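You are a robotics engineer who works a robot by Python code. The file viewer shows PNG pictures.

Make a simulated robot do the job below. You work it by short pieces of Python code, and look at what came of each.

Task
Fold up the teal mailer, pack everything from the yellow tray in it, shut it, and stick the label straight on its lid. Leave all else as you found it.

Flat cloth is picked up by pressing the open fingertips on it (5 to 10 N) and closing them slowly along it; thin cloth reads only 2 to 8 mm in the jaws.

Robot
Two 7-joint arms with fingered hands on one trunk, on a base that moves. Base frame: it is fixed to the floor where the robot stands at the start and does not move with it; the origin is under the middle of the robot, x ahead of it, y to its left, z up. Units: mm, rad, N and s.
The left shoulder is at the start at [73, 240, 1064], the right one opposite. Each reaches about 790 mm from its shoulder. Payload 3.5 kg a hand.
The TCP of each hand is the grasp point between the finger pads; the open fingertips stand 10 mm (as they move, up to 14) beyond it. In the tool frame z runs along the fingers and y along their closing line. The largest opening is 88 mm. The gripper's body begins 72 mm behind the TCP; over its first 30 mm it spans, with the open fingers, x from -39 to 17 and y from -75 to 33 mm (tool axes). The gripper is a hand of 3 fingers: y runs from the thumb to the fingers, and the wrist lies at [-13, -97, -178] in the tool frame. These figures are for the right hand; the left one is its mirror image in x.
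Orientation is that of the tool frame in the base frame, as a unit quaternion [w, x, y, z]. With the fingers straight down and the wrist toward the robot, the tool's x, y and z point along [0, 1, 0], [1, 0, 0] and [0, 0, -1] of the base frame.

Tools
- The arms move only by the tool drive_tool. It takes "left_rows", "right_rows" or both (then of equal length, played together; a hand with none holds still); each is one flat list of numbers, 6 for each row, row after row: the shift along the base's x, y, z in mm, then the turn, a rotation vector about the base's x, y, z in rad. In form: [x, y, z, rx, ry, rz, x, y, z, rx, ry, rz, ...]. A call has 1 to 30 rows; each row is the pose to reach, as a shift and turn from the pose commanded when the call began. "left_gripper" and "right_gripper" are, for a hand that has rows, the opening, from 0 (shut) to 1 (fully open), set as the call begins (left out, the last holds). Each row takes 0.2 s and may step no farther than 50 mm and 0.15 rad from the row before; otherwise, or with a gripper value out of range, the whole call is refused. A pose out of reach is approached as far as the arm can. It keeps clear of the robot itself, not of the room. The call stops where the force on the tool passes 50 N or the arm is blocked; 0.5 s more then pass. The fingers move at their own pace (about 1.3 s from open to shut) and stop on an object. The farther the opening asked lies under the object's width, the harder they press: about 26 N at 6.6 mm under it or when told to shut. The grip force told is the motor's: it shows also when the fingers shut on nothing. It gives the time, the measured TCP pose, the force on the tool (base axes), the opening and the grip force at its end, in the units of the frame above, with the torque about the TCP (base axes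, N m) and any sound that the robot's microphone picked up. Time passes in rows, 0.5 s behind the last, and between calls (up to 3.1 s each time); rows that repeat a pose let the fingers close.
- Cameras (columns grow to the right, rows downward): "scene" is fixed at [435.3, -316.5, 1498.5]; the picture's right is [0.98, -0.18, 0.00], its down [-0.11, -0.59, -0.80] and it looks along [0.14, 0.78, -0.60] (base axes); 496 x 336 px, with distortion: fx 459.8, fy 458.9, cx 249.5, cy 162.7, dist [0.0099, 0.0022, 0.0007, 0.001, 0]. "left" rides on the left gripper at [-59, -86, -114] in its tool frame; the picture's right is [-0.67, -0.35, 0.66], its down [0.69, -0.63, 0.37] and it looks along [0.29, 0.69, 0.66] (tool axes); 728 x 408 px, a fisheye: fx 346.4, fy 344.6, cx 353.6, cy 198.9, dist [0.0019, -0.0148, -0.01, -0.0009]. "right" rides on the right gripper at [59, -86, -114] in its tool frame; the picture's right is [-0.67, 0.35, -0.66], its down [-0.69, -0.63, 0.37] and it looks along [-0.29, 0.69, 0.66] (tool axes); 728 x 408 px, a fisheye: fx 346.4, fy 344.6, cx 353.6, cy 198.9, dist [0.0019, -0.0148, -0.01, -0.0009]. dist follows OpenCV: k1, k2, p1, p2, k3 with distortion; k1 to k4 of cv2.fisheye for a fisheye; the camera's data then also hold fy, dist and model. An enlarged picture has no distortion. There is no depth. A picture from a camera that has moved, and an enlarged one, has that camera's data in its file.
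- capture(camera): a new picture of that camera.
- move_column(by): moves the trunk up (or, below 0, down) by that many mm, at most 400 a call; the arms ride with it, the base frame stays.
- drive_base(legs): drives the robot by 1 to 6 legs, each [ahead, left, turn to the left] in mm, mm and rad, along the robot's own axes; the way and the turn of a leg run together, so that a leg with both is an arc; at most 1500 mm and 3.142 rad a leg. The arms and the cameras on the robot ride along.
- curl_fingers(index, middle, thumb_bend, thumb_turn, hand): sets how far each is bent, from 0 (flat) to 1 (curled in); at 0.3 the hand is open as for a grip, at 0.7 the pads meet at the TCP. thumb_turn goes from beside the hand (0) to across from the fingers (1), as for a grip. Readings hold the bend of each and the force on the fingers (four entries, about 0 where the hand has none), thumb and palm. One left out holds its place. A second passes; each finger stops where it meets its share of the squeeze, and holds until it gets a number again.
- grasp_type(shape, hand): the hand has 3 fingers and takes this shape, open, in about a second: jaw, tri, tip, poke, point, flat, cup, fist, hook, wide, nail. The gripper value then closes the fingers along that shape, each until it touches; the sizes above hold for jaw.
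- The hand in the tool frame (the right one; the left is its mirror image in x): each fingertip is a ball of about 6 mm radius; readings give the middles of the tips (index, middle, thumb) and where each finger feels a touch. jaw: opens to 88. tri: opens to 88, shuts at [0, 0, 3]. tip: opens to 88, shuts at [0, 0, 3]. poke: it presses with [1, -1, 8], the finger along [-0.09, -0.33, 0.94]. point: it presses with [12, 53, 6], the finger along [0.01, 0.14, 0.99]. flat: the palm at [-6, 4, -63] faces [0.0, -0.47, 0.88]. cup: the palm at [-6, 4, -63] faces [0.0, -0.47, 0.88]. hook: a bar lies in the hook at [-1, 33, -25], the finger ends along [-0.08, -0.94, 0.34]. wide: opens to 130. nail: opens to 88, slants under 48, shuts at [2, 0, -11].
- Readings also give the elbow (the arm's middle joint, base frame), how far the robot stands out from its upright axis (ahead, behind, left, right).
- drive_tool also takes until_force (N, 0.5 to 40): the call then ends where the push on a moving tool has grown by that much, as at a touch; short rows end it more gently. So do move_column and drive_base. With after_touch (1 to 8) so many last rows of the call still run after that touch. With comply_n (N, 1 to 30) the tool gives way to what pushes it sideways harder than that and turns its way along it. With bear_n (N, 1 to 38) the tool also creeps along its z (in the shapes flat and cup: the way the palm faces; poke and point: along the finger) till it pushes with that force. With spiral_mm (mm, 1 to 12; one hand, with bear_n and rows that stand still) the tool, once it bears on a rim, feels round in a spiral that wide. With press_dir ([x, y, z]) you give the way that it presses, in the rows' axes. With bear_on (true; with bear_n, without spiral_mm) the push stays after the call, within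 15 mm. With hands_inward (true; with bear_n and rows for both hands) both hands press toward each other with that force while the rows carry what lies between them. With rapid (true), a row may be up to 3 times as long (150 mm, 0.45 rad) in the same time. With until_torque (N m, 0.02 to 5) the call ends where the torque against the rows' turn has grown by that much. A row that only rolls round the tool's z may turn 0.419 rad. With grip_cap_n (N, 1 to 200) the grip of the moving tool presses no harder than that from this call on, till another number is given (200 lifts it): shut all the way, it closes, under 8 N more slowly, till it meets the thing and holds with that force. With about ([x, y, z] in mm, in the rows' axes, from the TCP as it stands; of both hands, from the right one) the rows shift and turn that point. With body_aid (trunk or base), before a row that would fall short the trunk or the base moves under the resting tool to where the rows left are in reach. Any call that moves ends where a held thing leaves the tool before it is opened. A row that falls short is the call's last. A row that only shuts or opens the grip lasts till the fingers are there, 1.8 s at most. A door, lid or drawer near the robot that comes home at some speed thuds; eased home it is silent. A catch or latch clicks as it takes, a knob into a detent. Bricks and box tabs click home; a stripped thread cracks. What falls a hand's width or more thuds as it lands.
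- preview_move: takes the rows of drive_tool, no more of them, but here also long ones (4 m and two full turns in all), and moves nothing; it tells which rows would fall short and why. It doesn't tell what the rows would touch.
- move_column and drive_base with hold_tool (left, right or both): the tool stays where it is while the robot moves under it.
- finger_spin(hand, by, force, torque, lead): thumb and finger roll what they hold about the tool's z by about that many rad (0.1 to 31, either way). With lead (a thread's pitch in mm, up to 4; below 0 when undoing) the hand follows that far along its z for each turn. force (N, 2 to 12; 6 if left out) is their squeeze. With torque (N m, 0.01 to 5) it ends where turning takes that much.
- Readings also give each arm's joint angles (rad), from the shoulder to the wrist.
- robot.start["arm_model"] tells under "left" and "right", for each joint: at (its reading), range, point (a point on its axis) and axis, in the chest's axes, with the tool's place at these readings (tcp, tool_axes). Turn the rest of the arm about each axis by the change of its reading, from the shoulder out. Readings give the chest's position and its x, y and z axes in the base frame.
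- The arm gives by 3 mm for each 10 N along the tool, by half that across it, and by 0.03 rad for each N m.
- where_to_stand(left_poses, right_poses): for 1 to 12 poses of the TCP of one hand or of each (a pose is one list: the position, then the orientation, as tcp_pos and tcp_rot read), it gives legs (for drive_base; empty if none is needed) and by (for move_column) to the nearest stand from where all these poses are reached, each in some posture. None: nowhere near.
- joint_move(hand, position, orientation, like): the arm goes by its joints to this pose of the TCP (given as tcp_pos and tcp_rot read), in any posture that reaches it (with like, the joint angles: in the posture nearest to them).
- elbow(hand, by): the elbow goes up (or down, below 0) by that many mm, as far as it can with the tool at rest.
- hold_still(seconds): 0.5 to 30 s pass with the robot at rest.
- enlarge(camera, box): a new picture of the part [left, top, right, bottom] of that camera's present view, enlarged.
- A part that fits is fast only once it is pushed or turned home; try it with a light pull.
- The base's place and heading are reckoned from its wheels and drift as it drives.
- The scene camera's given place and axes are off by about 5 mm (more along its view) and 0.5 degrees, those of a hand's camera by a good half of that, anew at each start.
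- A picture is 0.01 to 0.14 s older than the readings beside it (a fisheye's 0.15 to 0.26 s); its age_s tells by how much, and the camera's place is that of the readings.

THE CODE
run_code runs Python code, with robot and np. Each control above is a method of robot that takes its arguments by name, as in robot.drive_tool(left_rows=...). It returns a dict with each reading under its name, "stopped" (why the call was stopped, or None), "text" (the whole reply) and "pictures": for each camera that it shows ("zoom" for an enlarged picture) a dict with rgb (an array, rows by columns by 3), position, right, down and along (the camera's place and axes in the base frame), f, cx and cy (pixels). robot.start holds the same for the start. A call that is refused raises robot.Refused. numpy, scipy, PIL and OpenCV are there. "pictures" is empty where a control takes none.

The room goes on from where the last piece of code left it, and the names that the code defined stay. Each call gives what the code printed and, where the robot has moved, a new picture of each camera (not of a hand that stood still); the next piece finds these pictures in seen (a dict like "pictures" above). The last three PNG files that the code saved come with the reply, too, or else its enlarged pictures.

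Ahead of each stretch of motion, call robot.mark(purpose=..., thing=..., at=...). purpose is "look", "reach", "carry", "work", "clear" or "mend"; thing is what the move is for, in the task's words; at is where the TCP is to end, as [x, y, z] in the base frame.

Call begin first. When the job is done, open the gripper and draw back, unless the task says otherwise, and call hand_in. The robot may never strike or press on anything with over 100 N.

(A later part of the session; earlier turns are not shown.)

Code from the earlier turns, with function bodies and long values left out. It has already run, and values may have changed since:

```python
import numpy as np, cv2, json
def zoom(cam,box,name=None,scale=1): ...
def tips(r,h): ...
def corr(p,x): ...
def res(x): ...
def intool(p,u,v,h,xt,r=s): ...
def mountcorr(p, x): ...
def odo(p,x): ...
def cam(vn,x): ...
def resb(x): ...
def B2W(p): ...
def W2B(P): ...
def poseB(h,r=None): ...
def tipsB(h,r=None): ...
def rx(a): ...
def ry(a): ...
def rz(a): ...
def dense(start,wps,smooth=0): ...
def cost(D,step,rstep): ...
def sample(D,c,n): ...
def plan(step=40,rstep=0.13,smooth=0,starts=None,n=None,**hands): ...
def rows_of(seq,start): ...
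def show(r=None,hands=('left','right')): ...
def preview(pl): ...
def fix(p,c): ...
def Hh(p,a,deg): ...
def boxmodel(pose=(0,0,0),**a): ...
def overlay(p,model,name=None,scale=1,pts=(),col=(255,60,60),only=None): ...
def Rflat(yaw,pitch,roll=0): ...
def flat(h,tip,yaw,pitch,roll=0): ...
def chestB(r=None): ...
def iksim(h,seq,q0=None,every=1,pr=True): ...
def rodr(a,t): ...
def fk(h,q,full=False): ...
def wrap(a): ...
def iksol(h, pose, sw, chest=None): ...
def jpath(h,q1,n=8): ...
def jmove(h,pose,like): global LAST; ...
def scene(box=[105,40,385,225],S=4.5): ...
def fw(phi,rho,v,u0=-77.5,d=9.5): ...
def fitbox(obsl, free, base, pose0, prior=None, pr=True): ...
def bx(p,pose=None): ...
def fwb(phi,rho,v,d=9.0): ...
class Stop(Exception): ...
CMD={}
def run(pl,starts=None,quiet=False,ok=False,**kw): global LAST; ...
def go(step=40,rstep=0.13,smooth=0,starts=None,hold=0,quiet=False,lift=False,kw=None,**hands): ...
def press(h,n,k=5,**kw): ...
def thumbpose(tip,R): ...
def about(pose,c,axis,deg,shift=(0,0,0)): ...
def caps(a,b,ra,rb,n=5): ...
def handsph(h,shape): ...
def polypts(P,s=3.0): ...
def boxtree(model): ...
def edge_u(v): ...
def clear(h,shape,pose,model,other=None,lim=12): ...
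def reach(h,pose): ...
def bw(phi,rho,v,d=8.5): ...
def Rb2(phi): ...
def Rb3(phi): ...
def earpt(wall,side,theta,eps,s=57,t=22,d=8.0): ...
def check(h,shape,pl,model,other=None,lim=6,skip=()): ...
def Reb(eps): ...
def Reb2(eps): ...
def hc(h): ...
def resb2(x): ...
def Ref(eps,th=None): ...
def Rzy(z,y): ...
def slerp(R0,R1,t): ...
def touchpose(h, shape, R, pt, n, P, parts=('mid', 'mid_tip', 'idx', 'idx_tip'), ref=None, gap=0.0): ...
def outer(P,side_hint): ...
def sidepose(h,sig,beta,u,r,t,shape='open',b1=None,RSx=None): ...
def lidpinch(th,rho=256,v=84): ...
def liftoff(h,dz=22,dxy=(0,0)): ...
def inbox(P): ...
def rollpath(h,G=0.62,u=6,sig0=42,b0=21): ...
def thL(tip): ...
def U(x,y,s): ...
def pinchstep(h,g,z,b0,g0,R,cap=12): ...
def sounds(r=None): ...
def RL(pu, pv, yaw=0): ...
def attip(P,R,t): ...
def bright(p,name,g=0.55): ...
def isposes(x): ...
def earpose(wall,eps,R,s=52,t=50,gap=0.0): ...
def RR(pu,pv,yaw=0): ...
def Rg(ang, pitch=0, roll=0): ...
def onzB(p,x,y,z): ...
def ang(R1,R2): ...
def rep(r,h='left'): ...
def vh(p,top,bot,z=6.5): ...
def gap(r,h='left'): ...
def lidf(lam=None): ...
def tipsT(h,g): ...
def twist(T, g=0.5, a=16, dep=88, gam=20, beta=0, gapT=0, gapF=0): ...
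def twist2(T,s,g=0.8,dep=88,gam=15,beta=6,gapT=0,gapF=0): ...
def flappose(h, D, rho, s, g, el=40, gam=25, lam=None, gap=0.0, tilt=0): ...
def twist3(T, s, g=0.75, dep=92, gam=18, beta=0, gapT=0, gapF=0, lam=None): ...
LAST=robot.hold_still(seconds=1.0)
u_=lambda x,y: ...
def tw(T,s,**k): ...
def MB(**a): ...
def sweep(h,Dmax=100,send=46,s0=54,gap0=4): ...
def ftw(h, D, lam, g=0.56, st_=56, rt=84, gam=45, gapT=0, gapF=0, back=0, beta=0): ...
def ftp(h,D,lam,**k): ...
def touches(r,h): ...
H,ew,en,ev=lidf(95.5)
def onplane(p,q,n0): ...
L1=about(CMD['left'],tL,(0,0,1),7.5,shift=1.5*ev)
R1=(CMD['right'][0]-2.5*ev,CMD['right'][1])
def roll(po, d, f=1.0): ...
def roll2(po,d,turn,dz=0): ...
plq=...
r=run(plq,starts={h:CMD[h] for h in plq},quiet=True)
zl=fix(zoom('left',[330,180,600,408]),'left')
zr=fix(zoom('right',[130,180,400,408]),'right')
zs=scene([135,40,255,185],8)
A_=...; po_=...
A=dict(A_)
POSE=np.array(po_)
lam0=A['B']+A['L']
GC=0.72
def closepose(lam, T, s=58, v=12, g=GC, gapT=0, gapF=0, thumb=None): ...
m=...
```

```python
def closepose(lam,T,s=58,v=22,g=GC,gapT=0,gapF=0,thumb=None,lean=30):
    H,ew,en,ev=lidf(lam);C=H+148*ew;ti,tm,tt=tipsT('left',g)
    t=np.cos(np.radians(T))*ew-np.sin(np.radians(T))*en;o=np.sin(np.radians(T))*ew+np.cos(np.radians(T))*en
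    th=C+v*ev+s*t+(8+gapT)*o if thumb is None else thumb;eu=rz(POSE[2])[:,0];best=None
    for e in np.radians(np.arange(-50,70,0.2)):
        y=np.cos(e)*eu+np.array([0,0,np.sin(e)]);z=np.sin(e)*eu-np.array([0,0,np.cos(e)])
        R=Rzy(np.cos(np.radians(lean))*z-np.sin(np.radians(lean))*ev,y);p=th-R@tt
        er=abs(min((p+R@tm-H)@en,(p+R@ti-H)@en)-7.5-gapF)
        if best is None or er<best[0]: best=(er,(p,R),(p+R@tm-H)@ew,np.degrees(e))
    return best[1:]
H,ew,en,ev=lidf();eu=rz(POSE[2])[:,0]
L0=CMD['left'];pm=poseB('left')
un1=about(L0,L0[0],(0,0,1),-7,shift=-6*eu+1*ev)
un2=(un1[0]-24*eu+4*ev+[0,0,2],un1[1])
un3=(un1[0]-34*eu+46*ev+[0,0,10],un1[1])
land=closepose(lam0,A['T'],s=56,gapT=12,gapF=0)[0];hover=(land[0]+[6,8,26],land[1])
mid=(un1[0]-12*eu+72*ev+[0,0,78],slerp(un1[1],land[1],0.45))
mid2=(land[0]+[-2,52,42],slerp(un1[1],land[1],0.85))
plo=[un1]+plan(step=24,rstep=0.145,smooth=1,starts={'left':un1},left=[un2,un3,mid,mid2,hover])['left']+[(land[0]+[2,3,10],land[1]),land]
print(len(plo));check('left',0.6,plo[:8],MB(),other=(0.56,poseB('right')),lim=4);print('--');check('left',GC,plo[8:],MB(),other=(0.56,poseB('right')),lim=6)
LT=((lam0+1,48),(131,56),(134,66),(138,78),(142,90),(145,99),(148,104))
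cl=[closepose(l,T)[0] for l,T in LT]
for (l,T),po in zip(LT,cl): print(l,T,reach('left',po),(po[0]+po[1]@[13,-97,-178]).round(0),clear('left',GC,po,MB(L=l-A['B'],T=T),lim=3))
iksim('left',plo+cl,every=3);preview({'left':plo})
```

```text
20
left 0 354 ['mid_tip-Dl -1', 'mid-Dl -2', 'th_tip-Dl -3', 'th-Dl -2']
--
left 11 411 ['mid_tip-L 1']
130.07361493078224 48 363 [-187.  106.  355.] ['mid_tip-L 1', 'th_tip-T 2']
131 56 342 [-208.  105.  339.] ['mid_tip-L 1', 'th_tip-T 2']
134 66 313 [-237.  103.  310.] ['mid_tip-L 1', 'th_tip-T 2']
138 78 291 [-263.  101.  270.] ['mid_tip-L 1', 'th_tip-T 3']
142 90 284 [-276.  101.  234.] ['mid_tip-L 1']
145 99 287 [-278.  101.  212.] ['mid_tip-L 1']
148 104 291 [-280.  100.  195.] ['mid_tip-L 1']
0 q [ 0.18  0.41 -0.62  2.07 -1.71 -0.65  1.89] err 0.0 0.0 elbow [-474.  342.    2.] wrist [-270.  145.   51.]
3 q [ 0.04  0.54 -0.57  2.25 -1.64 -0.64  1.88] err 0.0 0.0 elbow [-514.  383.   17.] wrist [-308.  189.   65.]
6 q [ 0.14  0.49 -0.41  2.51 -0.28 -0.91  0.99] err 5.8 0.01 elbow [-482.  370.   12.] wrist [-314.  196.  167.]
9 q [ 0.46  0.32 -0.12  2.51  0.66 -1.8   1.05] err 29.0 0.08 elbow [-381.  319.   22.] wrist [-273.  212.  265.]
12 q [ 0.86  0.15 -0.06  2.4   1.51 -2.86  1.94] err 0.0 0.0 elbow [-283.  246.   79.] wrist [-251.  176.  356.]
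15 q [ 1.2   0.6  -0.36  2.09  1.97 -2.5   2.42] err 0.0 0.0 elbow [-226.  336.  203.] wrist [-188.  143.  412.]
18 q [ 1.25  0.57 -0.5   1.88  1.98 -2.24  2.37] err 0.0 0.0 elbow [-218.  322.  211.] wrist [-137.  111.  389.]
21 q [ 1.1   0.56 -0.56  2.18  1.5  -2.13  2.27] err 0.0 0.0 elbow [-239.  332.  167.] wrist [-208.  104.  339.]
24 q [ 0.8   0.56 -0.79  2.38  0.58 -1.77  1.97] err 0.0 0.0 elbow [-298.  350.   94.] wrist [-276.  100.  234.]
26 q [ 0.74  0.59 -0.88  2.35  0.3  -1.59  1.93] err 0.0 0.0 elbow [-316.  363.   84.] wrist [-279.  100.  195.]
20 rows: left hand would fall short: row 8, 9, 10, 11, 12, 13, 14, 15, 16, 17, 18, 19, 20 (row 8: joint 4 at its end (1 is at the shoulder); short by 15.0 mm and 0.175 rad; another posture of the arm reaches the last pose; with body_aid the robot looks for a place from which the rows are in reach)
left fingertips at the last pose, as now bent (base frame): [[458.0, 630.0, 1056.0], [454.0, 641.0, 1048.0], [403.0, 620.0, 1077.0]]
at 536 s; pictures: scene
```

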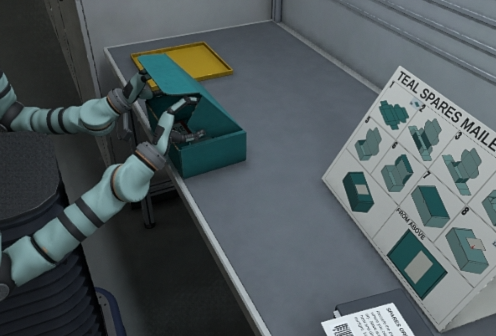

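```python
LEAN=42
tm_=(touches(LAST,'left')[1]+touches(LAST,'left')[2])/2
un1=about(L0,tm_,ew,-9,shift=-5*eu+1.5*ev+[0,0,1])
un2=about((un1[0]-22*eu+4*ev+[0,0,2],un1[1]),un1[0]-22*eu,(0,0,1),-6)
un3=(un1[0]-30*eu+48*ev+[0,0,14],rz(-22)@un1[1])
land=closepose(lam0,A['T'],s=56,gapT=12,gapF=0,lean=LEAN)[0];hover=(land[0]+[6,10,24],land[1])
Rm=Rzy((0.35,-0.75,-0.55),(0.6,-0.2,0.7))
mid=(un1[0]-10*eu+80*ev+[0,0,70],Rm)
mid2=(land[0]+[0,70,45],slerp(Rm,land[1],0.7))
plo=[un1]+plan(step=26,rstep=0.145,smooth=1,starts={'left':un1},left=[un2,un3,mid,mid2,hover])['left']+[(land[0]+[2,3,10],land[1]),land]
print(len(plo),[reach('left',x) for x in plo]);check('left',0.6,plo[:8],MB(),other=(0.56,poseB('right')),lim=4);print('--');check('left',GC,plo[8:],MB(),other=(0.56,poseB('right')),lim=6)
cl=[closepose(l,T,lean=LEAN)[0] for l,T in LT]
for (l,T),po in zip(LT,cl): print(l,T,reach('left',po),(po[0]+po[1]@[13,-97,-178]).round(0),clear('left',GC,po,MB(L=l-A['B'],T=T),lim=3))
iksim('left',plo+cl,every=3);preview({'left':plo+plan(rstep=0.14,starts={'left':land},left=cl)['left'][:30-len(plo)]})
```

```text
22 [348, 331, 328, 329, 316, 305, 299, 296, 298, 304, 314, 304, 299, 300, 306, 318, 334, 351, 372, 394, 389, 386]
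left 0 348 ['mid_tip-Dl 2', 'mid-Dl 1', 'th_tip-Dl 1', 'th-Dl 2']
--
left 13 386 ['mid_tip-L 0']
130.07361493078224 48 342 [-195.  134.  330.] ['mid_tip-L 1', 'th_tip-T 2']
131 56 325 [-212.  133.  314.] ['mid_tip-L 1', 'th_tip-T 2']
134 66 301 [-237.  132.  285.] ['mid_tip-L 0', 'th_tip-T 2']
138 78 284 [-258.  130.  246.] ['mid_tip-L 1', 'th_tip-T 3']
142 90 283 [-268.  130.  210.] ['mid_tip-L 1']
145 99 289 [-269.  130.  189.] ['mid_tip-L 1']
148 104 294 [-269.  130.  173.] ['mid_tip-L 1']
0 q [ 0.18  0.43 -0.61  2.09 -1.68 -0.57  1.76] err 0.0 0.0 elbow [-473.  349.    5.] wrist [-270.  154.   57.]
3 q [ 0.25  0.99 -0.67  2.18 -1.85 -0.7   2.56] err 0.0 0.0 elbow [-453.  479.  107.] wrist [-266.  263.   74.]
6 q [ 0.24  1.12 -0.47  2.3  -1.4  -0.35  2.51] err 0.0 0.0 elbow [-455.  503.  143.] wrist [-260.  292.  142.]
9 q [ 0.34  1.33 -0.38  2.28 -0.83 -0.12  2.45] err 0.0 0.0 elbow [-440.  526.  210.] wrist [-236.  323.  206.]
12 q [ 1.2   1.63 -1.17  2.35 -0.07 -0.27  2.44] err 0.0 0.0 elbow [-394.  518.  342.] wrist [-223.  297.  274.]
15 q [ 2.01  1.49 -1.79  2.3   1.04 -0.44  2.03] err 0.0 0.0 elbow [-352.  475.  421.] wrist [-205.  240.  346.]
18 q [ 2.18  1.22 -1.85  2.09  1.79 -0.61  1.91] err 0.0 0.0 elbow [-302.  411.  459.] wrist [-164.  172.  380.]
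21 q [ 2.12  1.08 -1.82  2.03  1.83 -0.65  2.02] err 0.0 0.0 elbow [-272.  381.  449.] wrist [-152.  136.  357.]
24 q [ 1.86  1.08 -1.7   2.36  0.71 -1.05  2.83] err 0.0 0.0 elbow [-255.  397.  392.] wrist [-237.  131.  285.]
27 q [ 1.41  0.96 -1.59  2.38  0.18 -1.43  2.81] err 0.0 0.0 elbow [-244.  403.  273.] wrist [-269.  130.  189.]
28 q [ 1.33  0.94 -1.55  2.35  0.09 -1.42  2.77] err 0.0 0.0 elbow [-249.  406.  250.] wrist [-269.  129.  173.]
29 rows: every row is in reach
left fingertips at the last pose, as now bent (base frame): [[445.0, 626.0, 1002.0], [450.0, 638.0, 995.0], [398.0, 619.0, 966.0]]
at 536 s; pictures: scene
```

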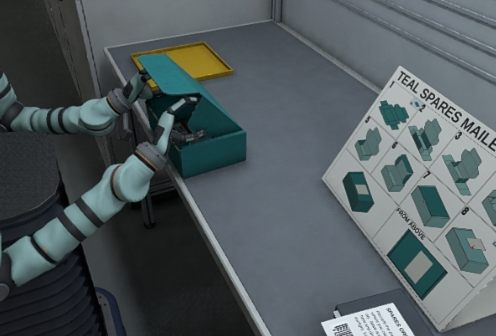

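```python
robot.mark(purpose='clear',thing='left dust flap of the teal mailer',at=B2W(plo[6][0]).tolist())
r=run({'left':plo[:7]},starts={'left':CMD['left']},quiet=True);rep(r);rep(r,'right')
robot.mark(purpose='reach',thing='lid of the teal mailer',at=B2W(land[0]).tolist())
r=run({'left':plo[7:-2]},starts={'left':CMD['left']},quiet=True,left_gripper=GC);rep(r);rep(r,'right');print(r['left_joint angles'])
zs=scene([135,20,255,185],7);overlay({**zs,'rgb':255*(zs['rgb']/255.)**0.55},MB(),'s1.png',1,only=['L','T','Dr','F','B'])
zl=hc('left');overlay({**zl,'rgb':255*(zl['rgb']/255.)**0.55},MB(),'l1.png',2,only=['L','T','Dl','F','B','Rl'])
```

```text
Traceback (most recent call last):
  File "code233", line 2, in <module>
    r=run({'left':plo[:7]},starts={'left':CMD['left']},quiet=True);rep(r);rep(r,'right')
  File "code32", line 11, in run
    LAST=robot.drive_tool(**args,**kw)
Refused: row 1 steps farther than a row can; nothing moved
at 536 s; pictures: scene
```

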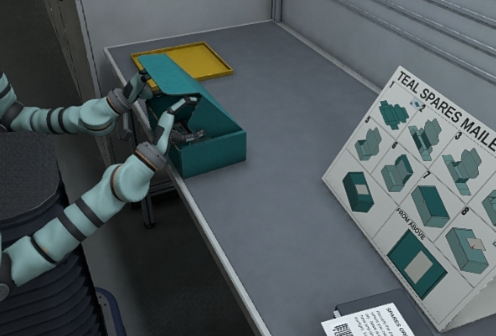

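```python
half=((L0[0]+un1[0])/2,slerp(L0[1],un1[1],0.5))
r=run({'left':[half]+plo[:7]},starts={'left':CMD['left']},quiet=True);rep(r);rep(r,'right')
robot.mark(purpose='reach',thing='lid of the teal mailer',at=B2W(land[0]).tolist())
r=run({'left':plo[7:-2]},starts={'left':CMD['left']},quiet=True,left_gripper=GC);rep(r);rep(r,'right');print(r['left_joint angles'])
zs=scene([135,20,255,185],7);overlay({**zs,'rgb':255*(zs['rgb']/255.)**0.55},MB(),'s1.png',1,only=['L','T','Dr','F','B'])
zl=hc('left');overlay({**zl,'rgb':255*(zl['rgb']/255.)**0.55},MB(),'l1.png',2,only=['L','T','Dl','F','B','Rl'])
```

```text
t 538.1 stop None tcp [-117.5  152.9  163.1] w 47.7 gf 0.1 ff [0.0, 0.0, 0.0, 0.0, 0.1, 0.1] F [0.  0.5 1.7]
    tips [[-4.6, 30.0, 3.3], [9.3, 29.3, 2.8], [0.1, -31.6, 1.6]] B z [189.9 189.9 133. ] []
t 538.1 stop None tcp [ -79.6 -114.7  128.8] w 47.3 gf 0.1 ff [0.0, 5.6, 0.0, 0.0, 3.6, 0.0] F [0.8 1.3 0.9]
    tips [[4.8, 30.4, 3.5], [-11.1, 27.8, 3.1], [-3.4, -31.7, 2.0]] B z [156.2 158.1  99.2] ['right_touch: [-, [-14.7, 27.3, 1.6], [2.3, -30.9, 1.1]]']
t 541.4 stop None tcp [-97.5  21.7 223.2] w 60.2 gf 0.1 ff [0.0, 1.1, 0.0, 0.1, 0.0, 0.0] F [ 1.2 -0.3  0.5]
    tips [[-5.3, 36.9, 2.8], [8.6, 38.8, 2.6], [-0.2, -38.5, 2.1]] B z [210.3 201.1 236.8] ['left_touch: [-, [12.1, 39.1, 9.4], -]']
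t 541.4 stop None tcp [ -80.8 -115.5  128.6] w 47.7 gf 0.1 ff [0.1, 1.9, 0.0, 0.1, 2.2, 0.0] F [0.4 0.5 0.1]
    tips [[4.8, 30.4, 3.5], [-9.2, 30.3, 2.9], [1.4, -30.7, 2.5]] B z [156.  159.8  98.6] ['right_touch: [-, [-14.3, 27.5, 2.5], [4.5, -29.0, 4.0]]']
[2.19, 1.103, -1.874, 2.009, 1.965, -0.639, 1.897]
at 541 s; pictures: scene, left, s1.png, l1.png
```

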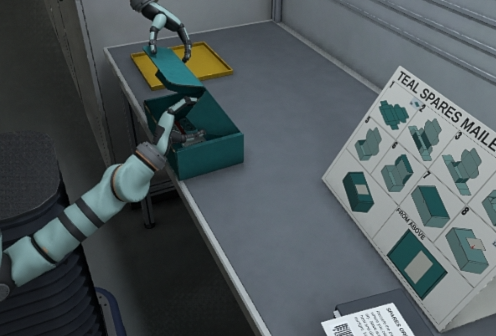

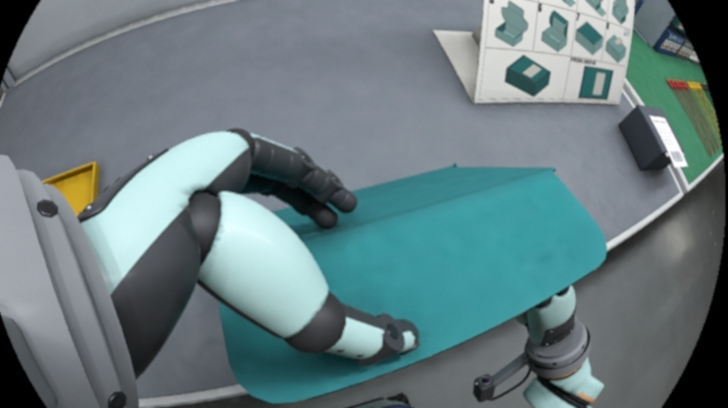

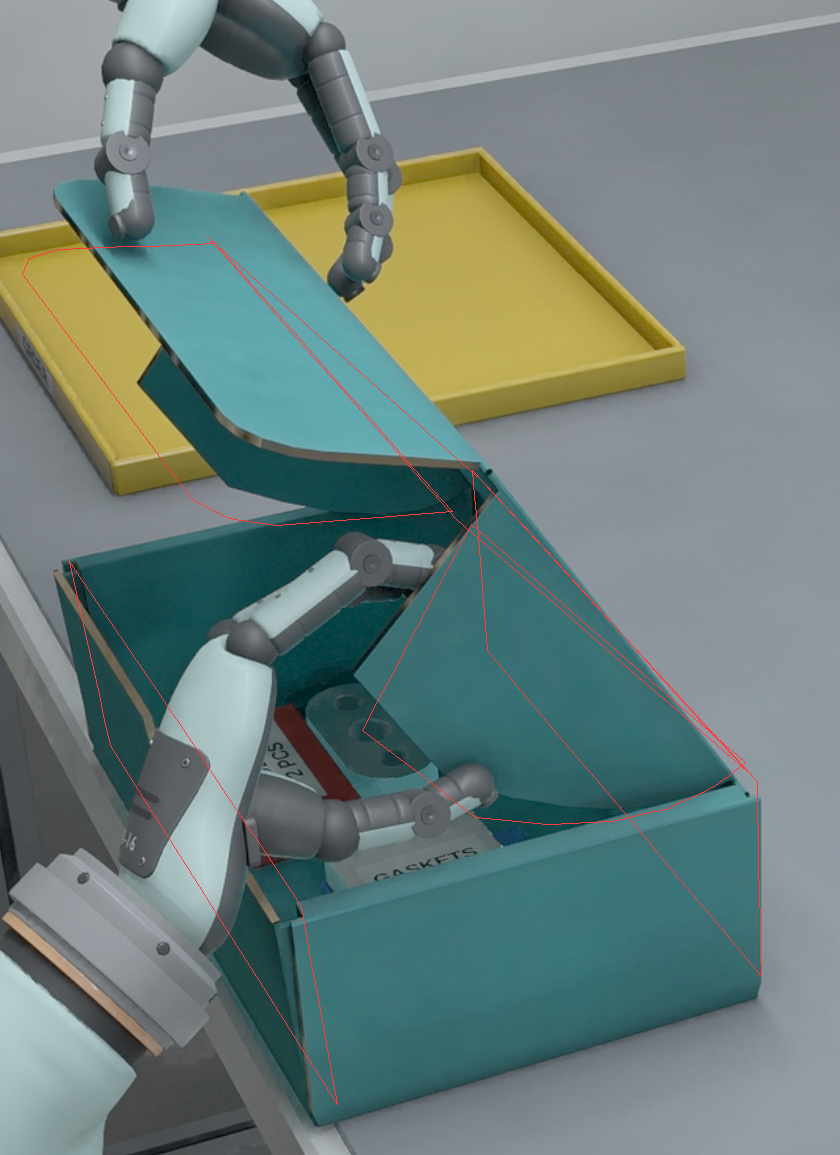

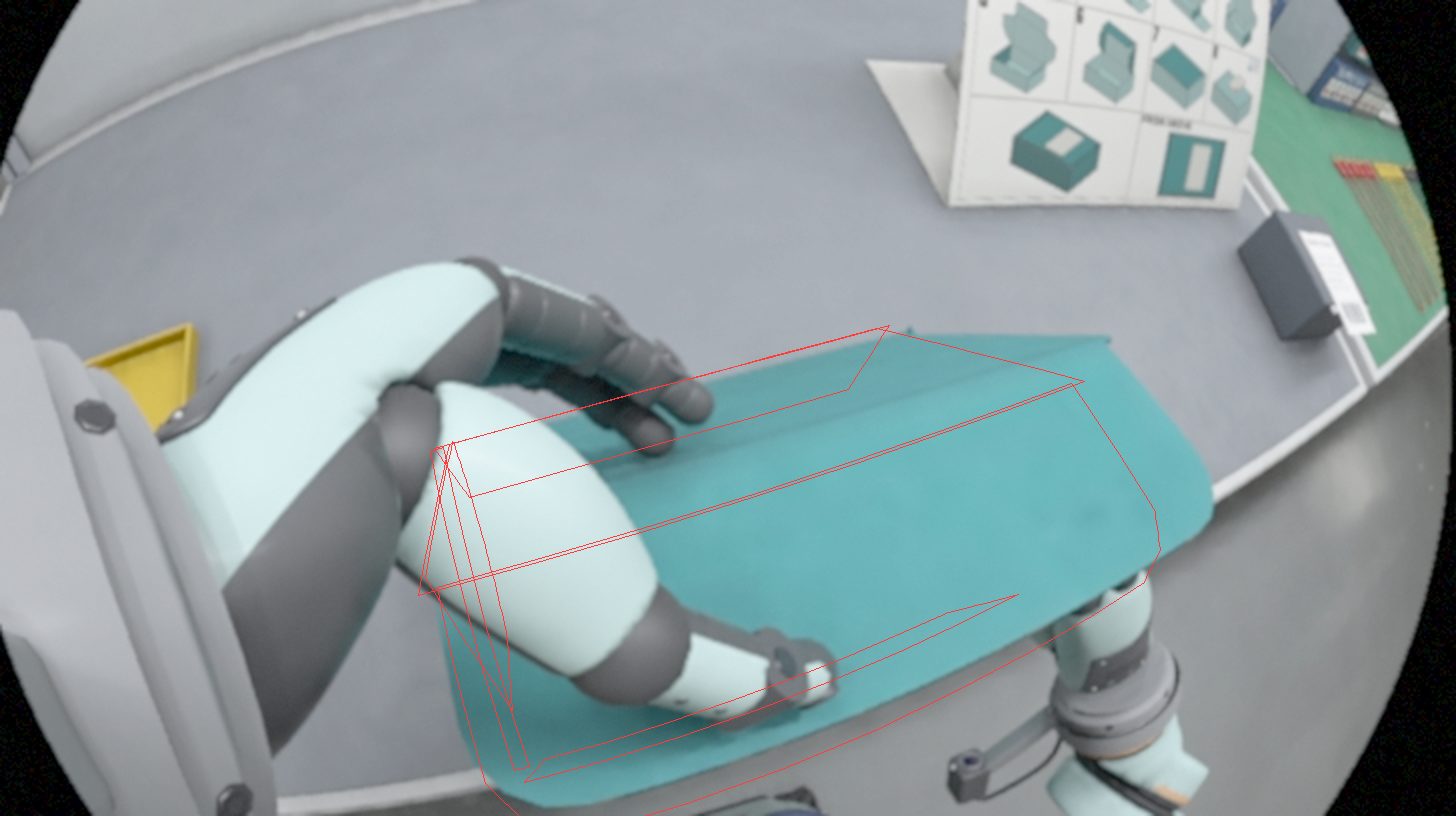

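```python
z1=fix(zoom('scene',[150,65,210,110]),'scene');bright(z1,'z1.png',0.42)
z2=fix(zoom('right',[0,0,200,160]),'right');bright(z2,'z2.png',0.4)
po_,A_=fitbox([(zs,'L',2,245,193),(zs,'L',3,490,470),(zs,'L',0,738,783),(zs,'F',2,55,572),(zs,'F',3,277,922),(zs,'Dr',6,354,677),(zs,'Dl',6,138,383),(zs,'Dl',5,230,486),(zs,'T',5,218,412),(zs,'T',4,55,195),(zs,'F',0,312,1118),(zl,'L',3,*U(1110,340,2))],['L','Dr','Dl','B','T','F'],A,POSE,prior=0.3)
```

```text
pose [-74.1 -14.7   2.5] {'F': 86.8, 'B': 90.7, 'L': 29.7, 'EFr': 90.0, 'Dr': 95.1, 'Dl': 86.9, 'EBr': 90.0, 'EBl': 90.0, 'Sr': 90.0, 'Ir': 180.0, 'I1r': 90.0, 'Sl': 90.0, 'EFl': 90.0, 'Il': 180.0, 'I1l': 90.0, 'T': 40.2} res [ -4.   5.  -2.   7. -10.   3.   0.  -4.  -2.  -3.   3.  -1.   1.  -1.  -1.   0.  10.   3.   4.   0.   0.  -0.  -6.  -1.]
at 541 s; pictures: z1.png, z2.png
```

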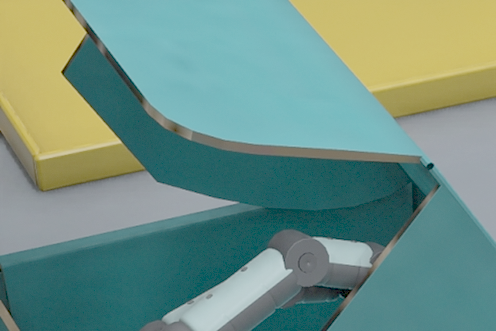

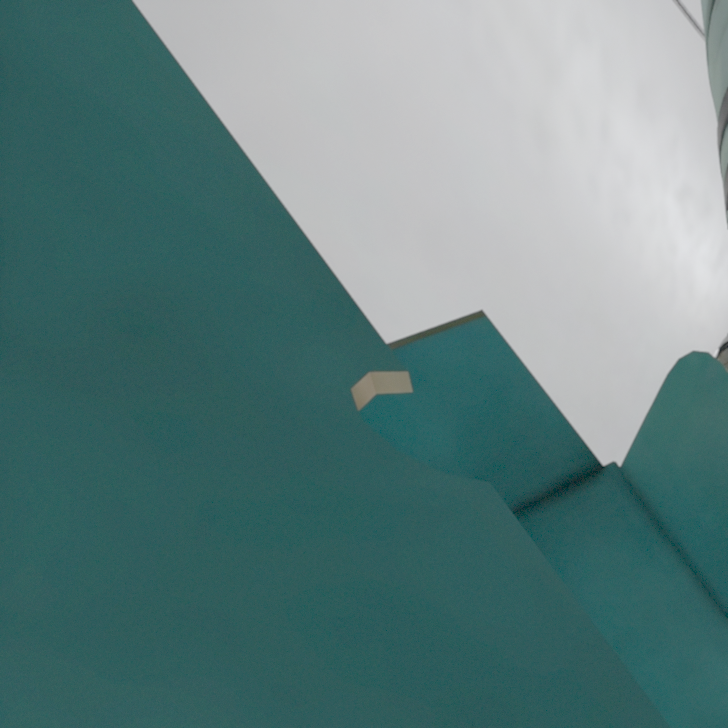

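```python
A=dict(A_);POSE=np.array(po_);lam0=A['B']+A['L'];H,ew,en,ev=lidf();eu=rz(POSE[2])[:,0]
vL=(poseB('left')[0]-H)@ev;print('vL',vL)
c1=[closepose(l,T,s=56,v=30,lean=LEAN,gapF=gf)[0] for l,T,gf in ((121,43,0),(123.5,50,0.5),(126,56,1))]
print([x[0].round(0) for x in c1],clear('right',0.56,poseB('right'),MB(L=126-A['B'],T=56),lim=12))
st={'left':CMD['left']}
robot.mark(purpose='work',thing='lid of the teal mailer',at=B2W(c1[-1][0]).tolist())
r=run({'left':plan(step=9,rstep=0.1,starts=st,left=c1)['left']},starts=st,quiet=True);rep(r);rep(r,'right')
zs=scene([135,20,255,185],7);overlay({**zs,'rgb':255*(zs['rgb']/255.)**0.55},MB(L=126-A['B'],T=56),'s1.png',1,only=['L','T','Dr','F','B'])
```

```text
vL 37.362061508670095
[array([-93.,  16., 212.]), array([-100.,   15.,  205.]), array([-107.,   15.,  198.])] ['mid_tip-Dr -0', 'mid-Dr -1', 'idx_tip-L 12', 'idx-Dr 10', 'th_tip-Dr -2', 'th-Dr -1']
t 542.9 stop None tcp [-105.4   14.9  191.8] w 65.1 gf 0.2 ff [0.0, 0.9, 0.1, 0.0, 1.3, 0.0] F [ 0.9 -0.3  1.4]
    tips [[-5.3, 36.9, 2.8], [9.9, 36.9, 3.6], [-0.2, -38.6, 3.1]] B z [188.7 177.9 194.5] ['left_touch: [-, [13.2, 34.5, 7.3], [3.7, -42.2, 9.2]]']
t 542.9 stop None tcp [ -80.9 -115.2  131. ] w 47.6 gf 0.0 ff [0.0, 0.1, 0.1, 0.0, 1.1, 0.0] F [ 0.1 -1.7 -1.1]
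    tips [[4.8, 30.4, 3.5], [-9.2, 30.3, 2.9], [0.4, -30.0, 2.6]] B z [158.5 162.2 101.9] ['right_touch: [-, -, [5.2, -28.9, 3.6]]']
at 543 s; pictures: scene, left, s1.png
```

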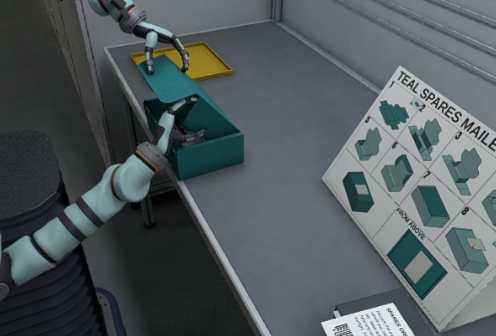

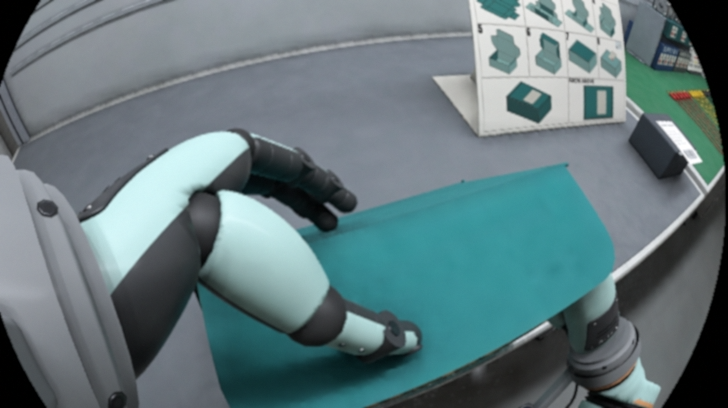

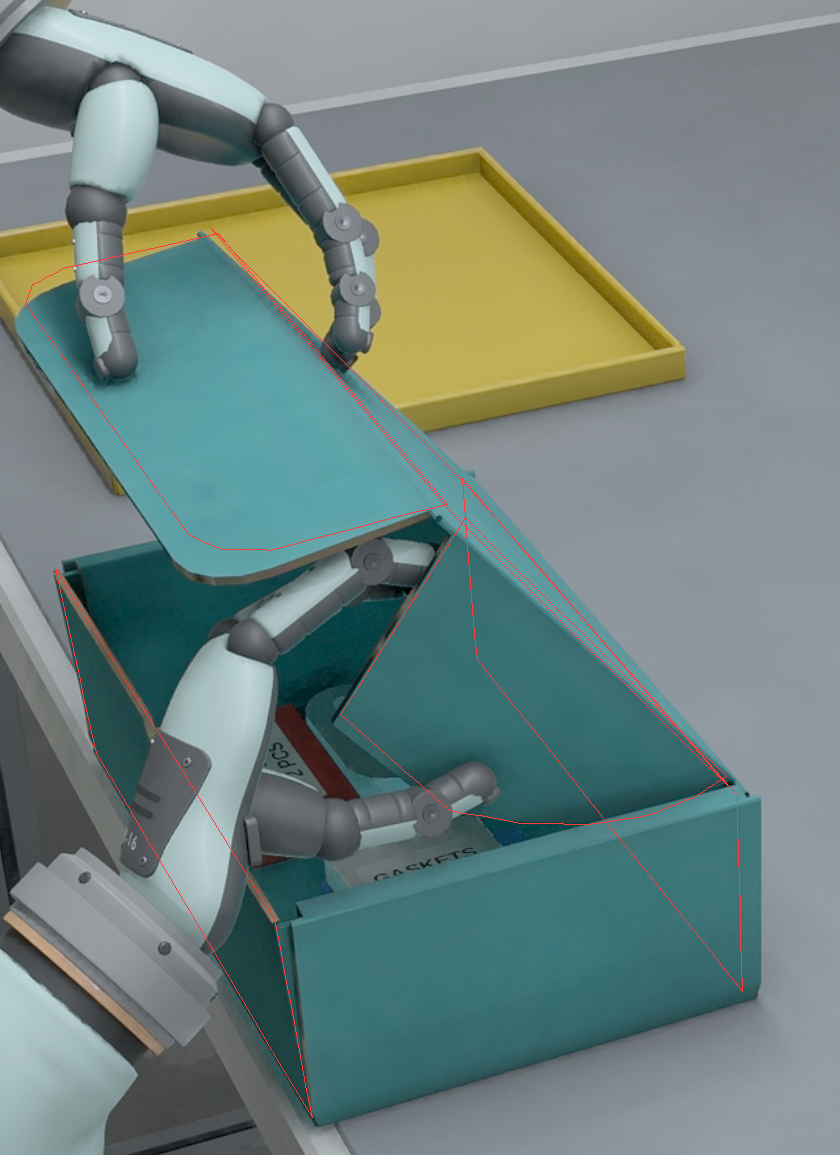

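```python
A.update(L=129-A['B'],T=58);H,ew,en,ev=lidf()
R0=poseB('right');tpR=tipsB('right');tf_=(tpR[0]+tpR[1])/2
w1=about(R0,tf_,(0,0,1),5,shift=-12*eu+1*ev+[0,0,-2])
w2=about(R0,tf_,(0,0,1),16,shift=-44*eu+0*ev+[0,0,-6])
w3=about(R0,tf_,(0,0,1),30,shift=-54*eu-40*ev+[0,0,-7])
w4=about(R0,tf_,(0,0,1),45,shift=-40*eu-95*ev+[0,0,-5])
plr=plan(step=18,rstep=0.13,smooth=1,right=[w1,w2,w3,w4])['right']
for i,po in enumerate(plr): print(i,reach('right',po),(po[0]+po[1]@[-13,-97,-178]).round(0),clear('right',0.56,po,MB(Dr=90),lim=7))
preview({'right':plr})
```

```text
0 341 [-270. -196.   57.] ['mid_tip-Dr 2', 'mid-T -3', 'th_tip-Dr -7', 'th-Dr -3']
1 336 [-278. -217.   54.] ['mid_tip-Dr 5', 'mid-T -1', 'th_tip-Dr 5']
2 338 [-275. -244.   53.] []
3 348 [-265. -277.   53.] []
4 363 [-252. -307.   52.] []
5 382 [-234. -334.   53.] []
6 402 [-216. -359.   54.] []
7 424 [-196. -383.   54.] []
8 rows: every row is in reach
right fingertips at the last pose, as now bent (base frame): [[467.0, 418.0, 1014.0], [479.0, 412.0, 1017.0], [483.0, 404.0, 957.0]]
at 543 s; pictures: scene
```

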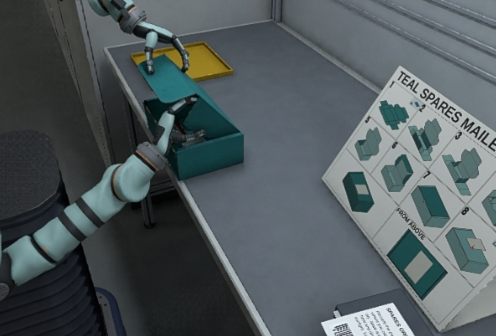

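```python
w0=about(R0,(tpR[1]+tpR[2])/2,ew,6,shift=-3*eu-1*ev+[0,0,-1])
robot.mark(purpose='clear',thing='right dust flap of the teal mailer',at=B2W(plr[-1][0]).tolist())
pl=plan(step=18,rstep=0.13,smooth=1,right=[w0,about(w1,(tpR[1]+tpR[2])/2,ew,3,shift=-2*ev),w2,w3,w4])['right']
r=run({'right':pl},quiet=True);rep(r);rep(r,'right')
zs=scene([135,20,255,185],7);overlay({**zs,'rgb':255*(zs['rgb']/255.)**0.55},MB(Dr=88),'s1.png',1,only=['L','T','Dr','F','B'])
zr=hc('right');overlay({**zr,'rgb':255*(zr['rgb']/255.)**0.55},MB(Dr=88),'r1.png',2,only=['L','T','Dr','F','Sr'])
```

```text
t 545.3 stop None tcp [-105.2   14.   191.3] w 61.5 gf 0.4 ff [0.0, 1.3, 0.0, 0.1, 0.7, 0.1] F [ 1.5 -0.1  1.2]
    tips [[-4.9, 33.4, 3.5], [8.8, 36.3, 3.3], [-0.2, -36.4, 2.9]] B z [187.8 178.4 193.9] ['left_touch: [-, [12.7, 34.9, 8.0], [3.8, -39.4, 9.5]]']
t 545.3 stop None tcp [-109.8 -214.9  124.6] w 47.7 gf 0.2 ff [0.1, 0.0, 0.0, 0.0, 0.0, 0.0] F [-1.  -0.2 -0.3]
    tips [[4.8, 30.4, 3.5], [-9.2, 30.3, 2.9], [0.6, -32.1, 3.4]] B z [152.1 155.8  93.3] []
at 545 s; pictures: scene, right, left, s1.png, r1.png
```

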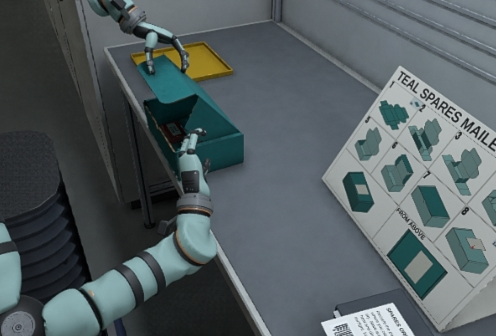

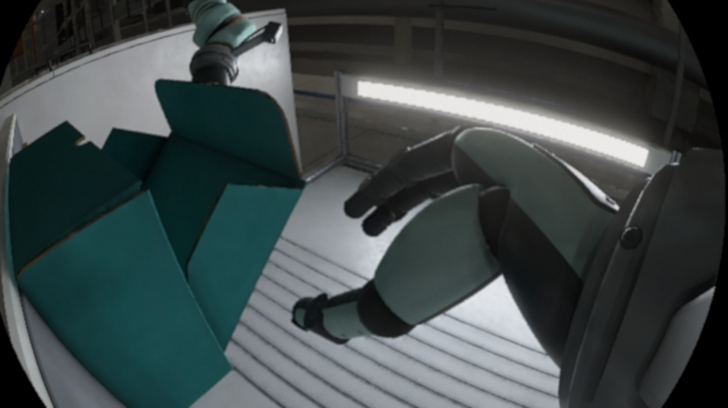

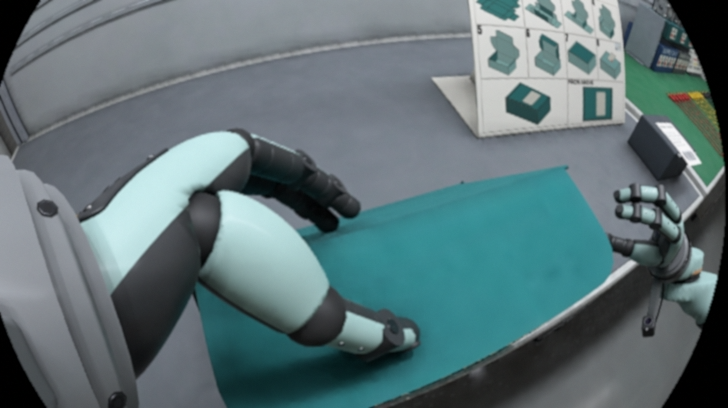

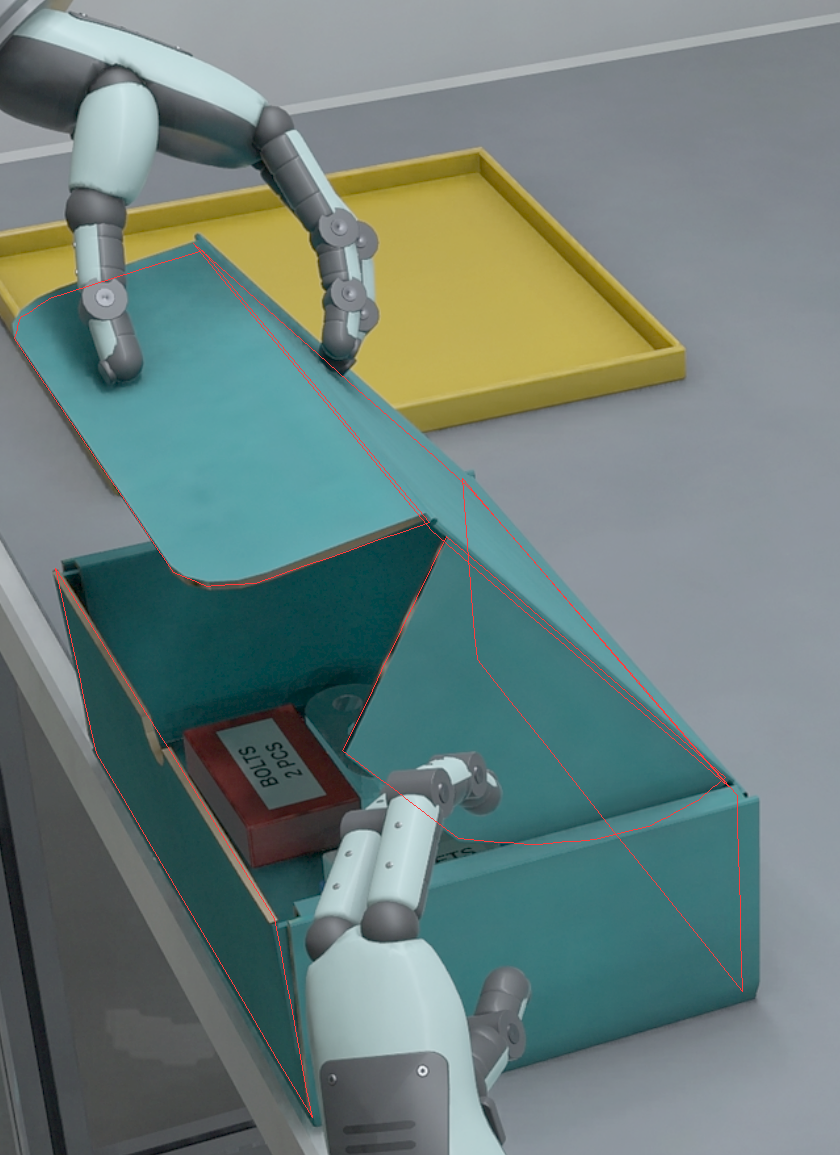

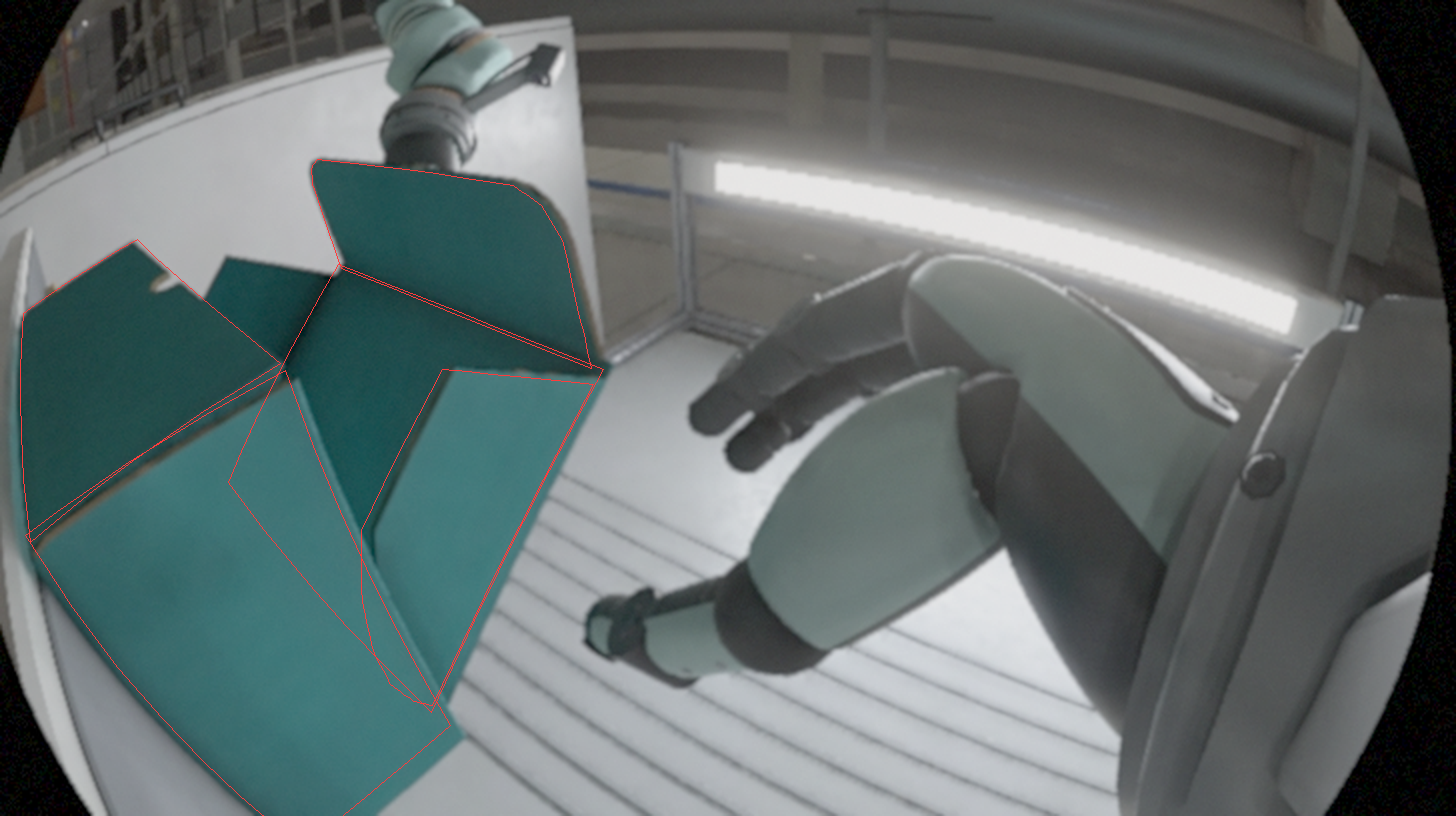

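```python
LT=((131,65),(134,74),(137,83),(140,91),(143,98),(146,104))
cl=[closepose(l,T,s=57,v=30,lean=LEAN,g=0.70,gapF=0.5)[0] for l,T in LT]
pl=plan(step=14,rstep=0.11,left=cl)['left'];print(len(pl))
robot.mark(purpose='work',thing='tuck flap of the teal mailer',at=B2W(cl[-1][0]).tolist())
r=run({'left':pl},quiet=True);rep(r);print(cl[-1][0].round(1),r['left_joint angles'])
m=MB(L=146-A['B'],T=104,Dr=88)
zs=scene([135,50,255,185],7);overlay({**zs,'rgb':255*(zs['rgb']/255.)**0.55},m,'s1.png',1,only=['L','T','F','B'])
zr=fix(zoom('right',[10,50,330,370]),'right');overlay({**zr,'rgb':255*(zr['rgb']/255.)**0.55},m,'r1.png',1.5,only=['L','T','F','Sr'])
```

```text
7
t 547.1 stop None tcp [-124.    15.   130.3] w 63.0 gf 0.0 ff [0.0, 0.1, 0.0, 0.0, 3.1, 0.1] F [-2.1 -0.7  1.6]
    tips [[-5.0, 37.3, 4.9], [8.4, 36.8, 3.4], [-1.6, -39.4, 2.8]] B z [150.2 143.4 108.1] ['left_touch: [-, -, [0.6, -35.8, 5.8]]']
[-120.2   14.4  128.5] [1.326, 0.974, -1.545, 2.409, 0.105, -1.421, 2.745]
at 547 s; pictures: scene, left, s1.png, r1.png
```

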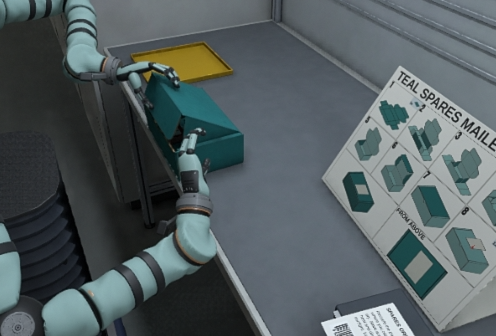

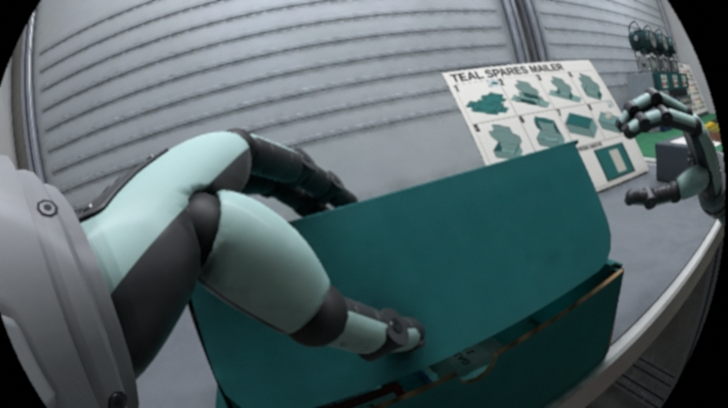

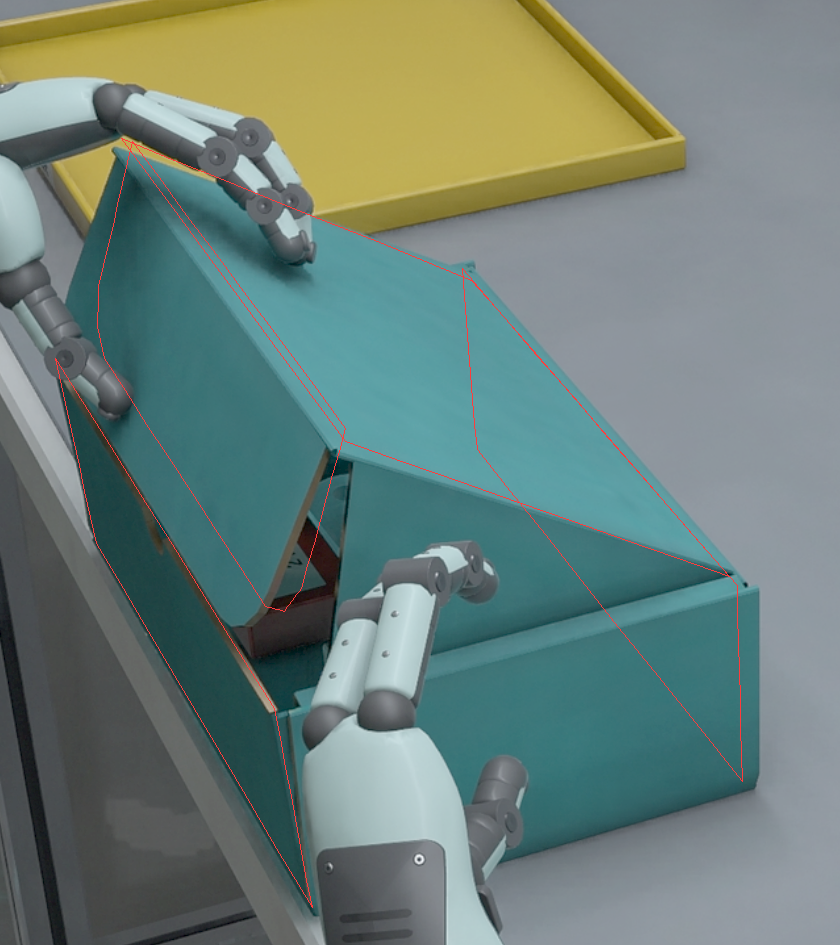

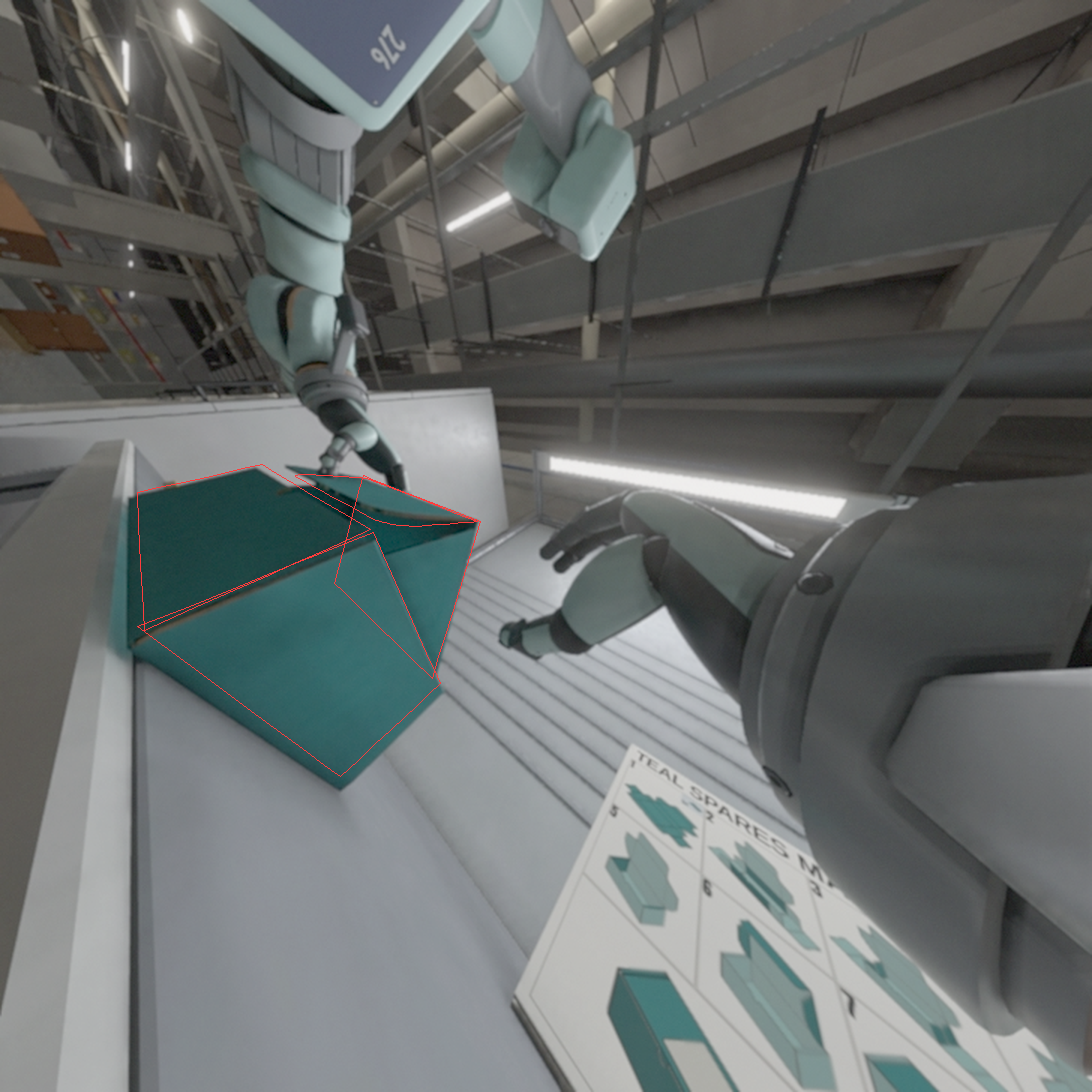

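```python
z1=fix(zoom('right',[60,130,220,260]),'right');bright(z1,'z1.png',0.5)
z2=fix(zoom('left',[400,220,660,408]),'left');bright(z2,'z2.png',0.5)
po_,A_=fitbox([(zs,'L',2,116,151),(zs,'L',3,333,451),(zs,'L',0,733,577),(zs,'F',3,275,711),(zs,'T',5,232,626),(zs,'T',7,271,592),(zs,'F',0,312,908),(zr,'T',4,*u_(288,467)),(zr,'L',3,*u_(477,521))],['L','B','T','F'],{**A,'L':57,'T':95},POSE,prior=1)
m=boxmodel(po_,**A_);print(inbox(m['T'][4]),inbox(m['F'][2]))
```

```text
pose [-73.9 -15.    2.3] {'F': 86.8, 'B': 91.0, 'L': 56.8, 'EFr': 90.0, 'Dr': 95.1, 'Dl': 86.9, 'EBr': 90.0, 'EBl': 90.0, 'Sr': 90.0, 'Ir': 180.0, 'I1r': 90.0, 'Sl': 90.0, 'EFl': 90.0, 'Il': 180.0, 'I1l': 90.0, 'T': 95.1} res [ 0. -0.  4.  4. -5.  1. -1. -2. -1. -9.  2.  7. -0. -0.  0. -1. -0. -1.]
[-80.0934  84.9483  90.4522] [-78.8013 117.9446  76.9607]
at 547 s; pictures: z1.png, z2.png
```

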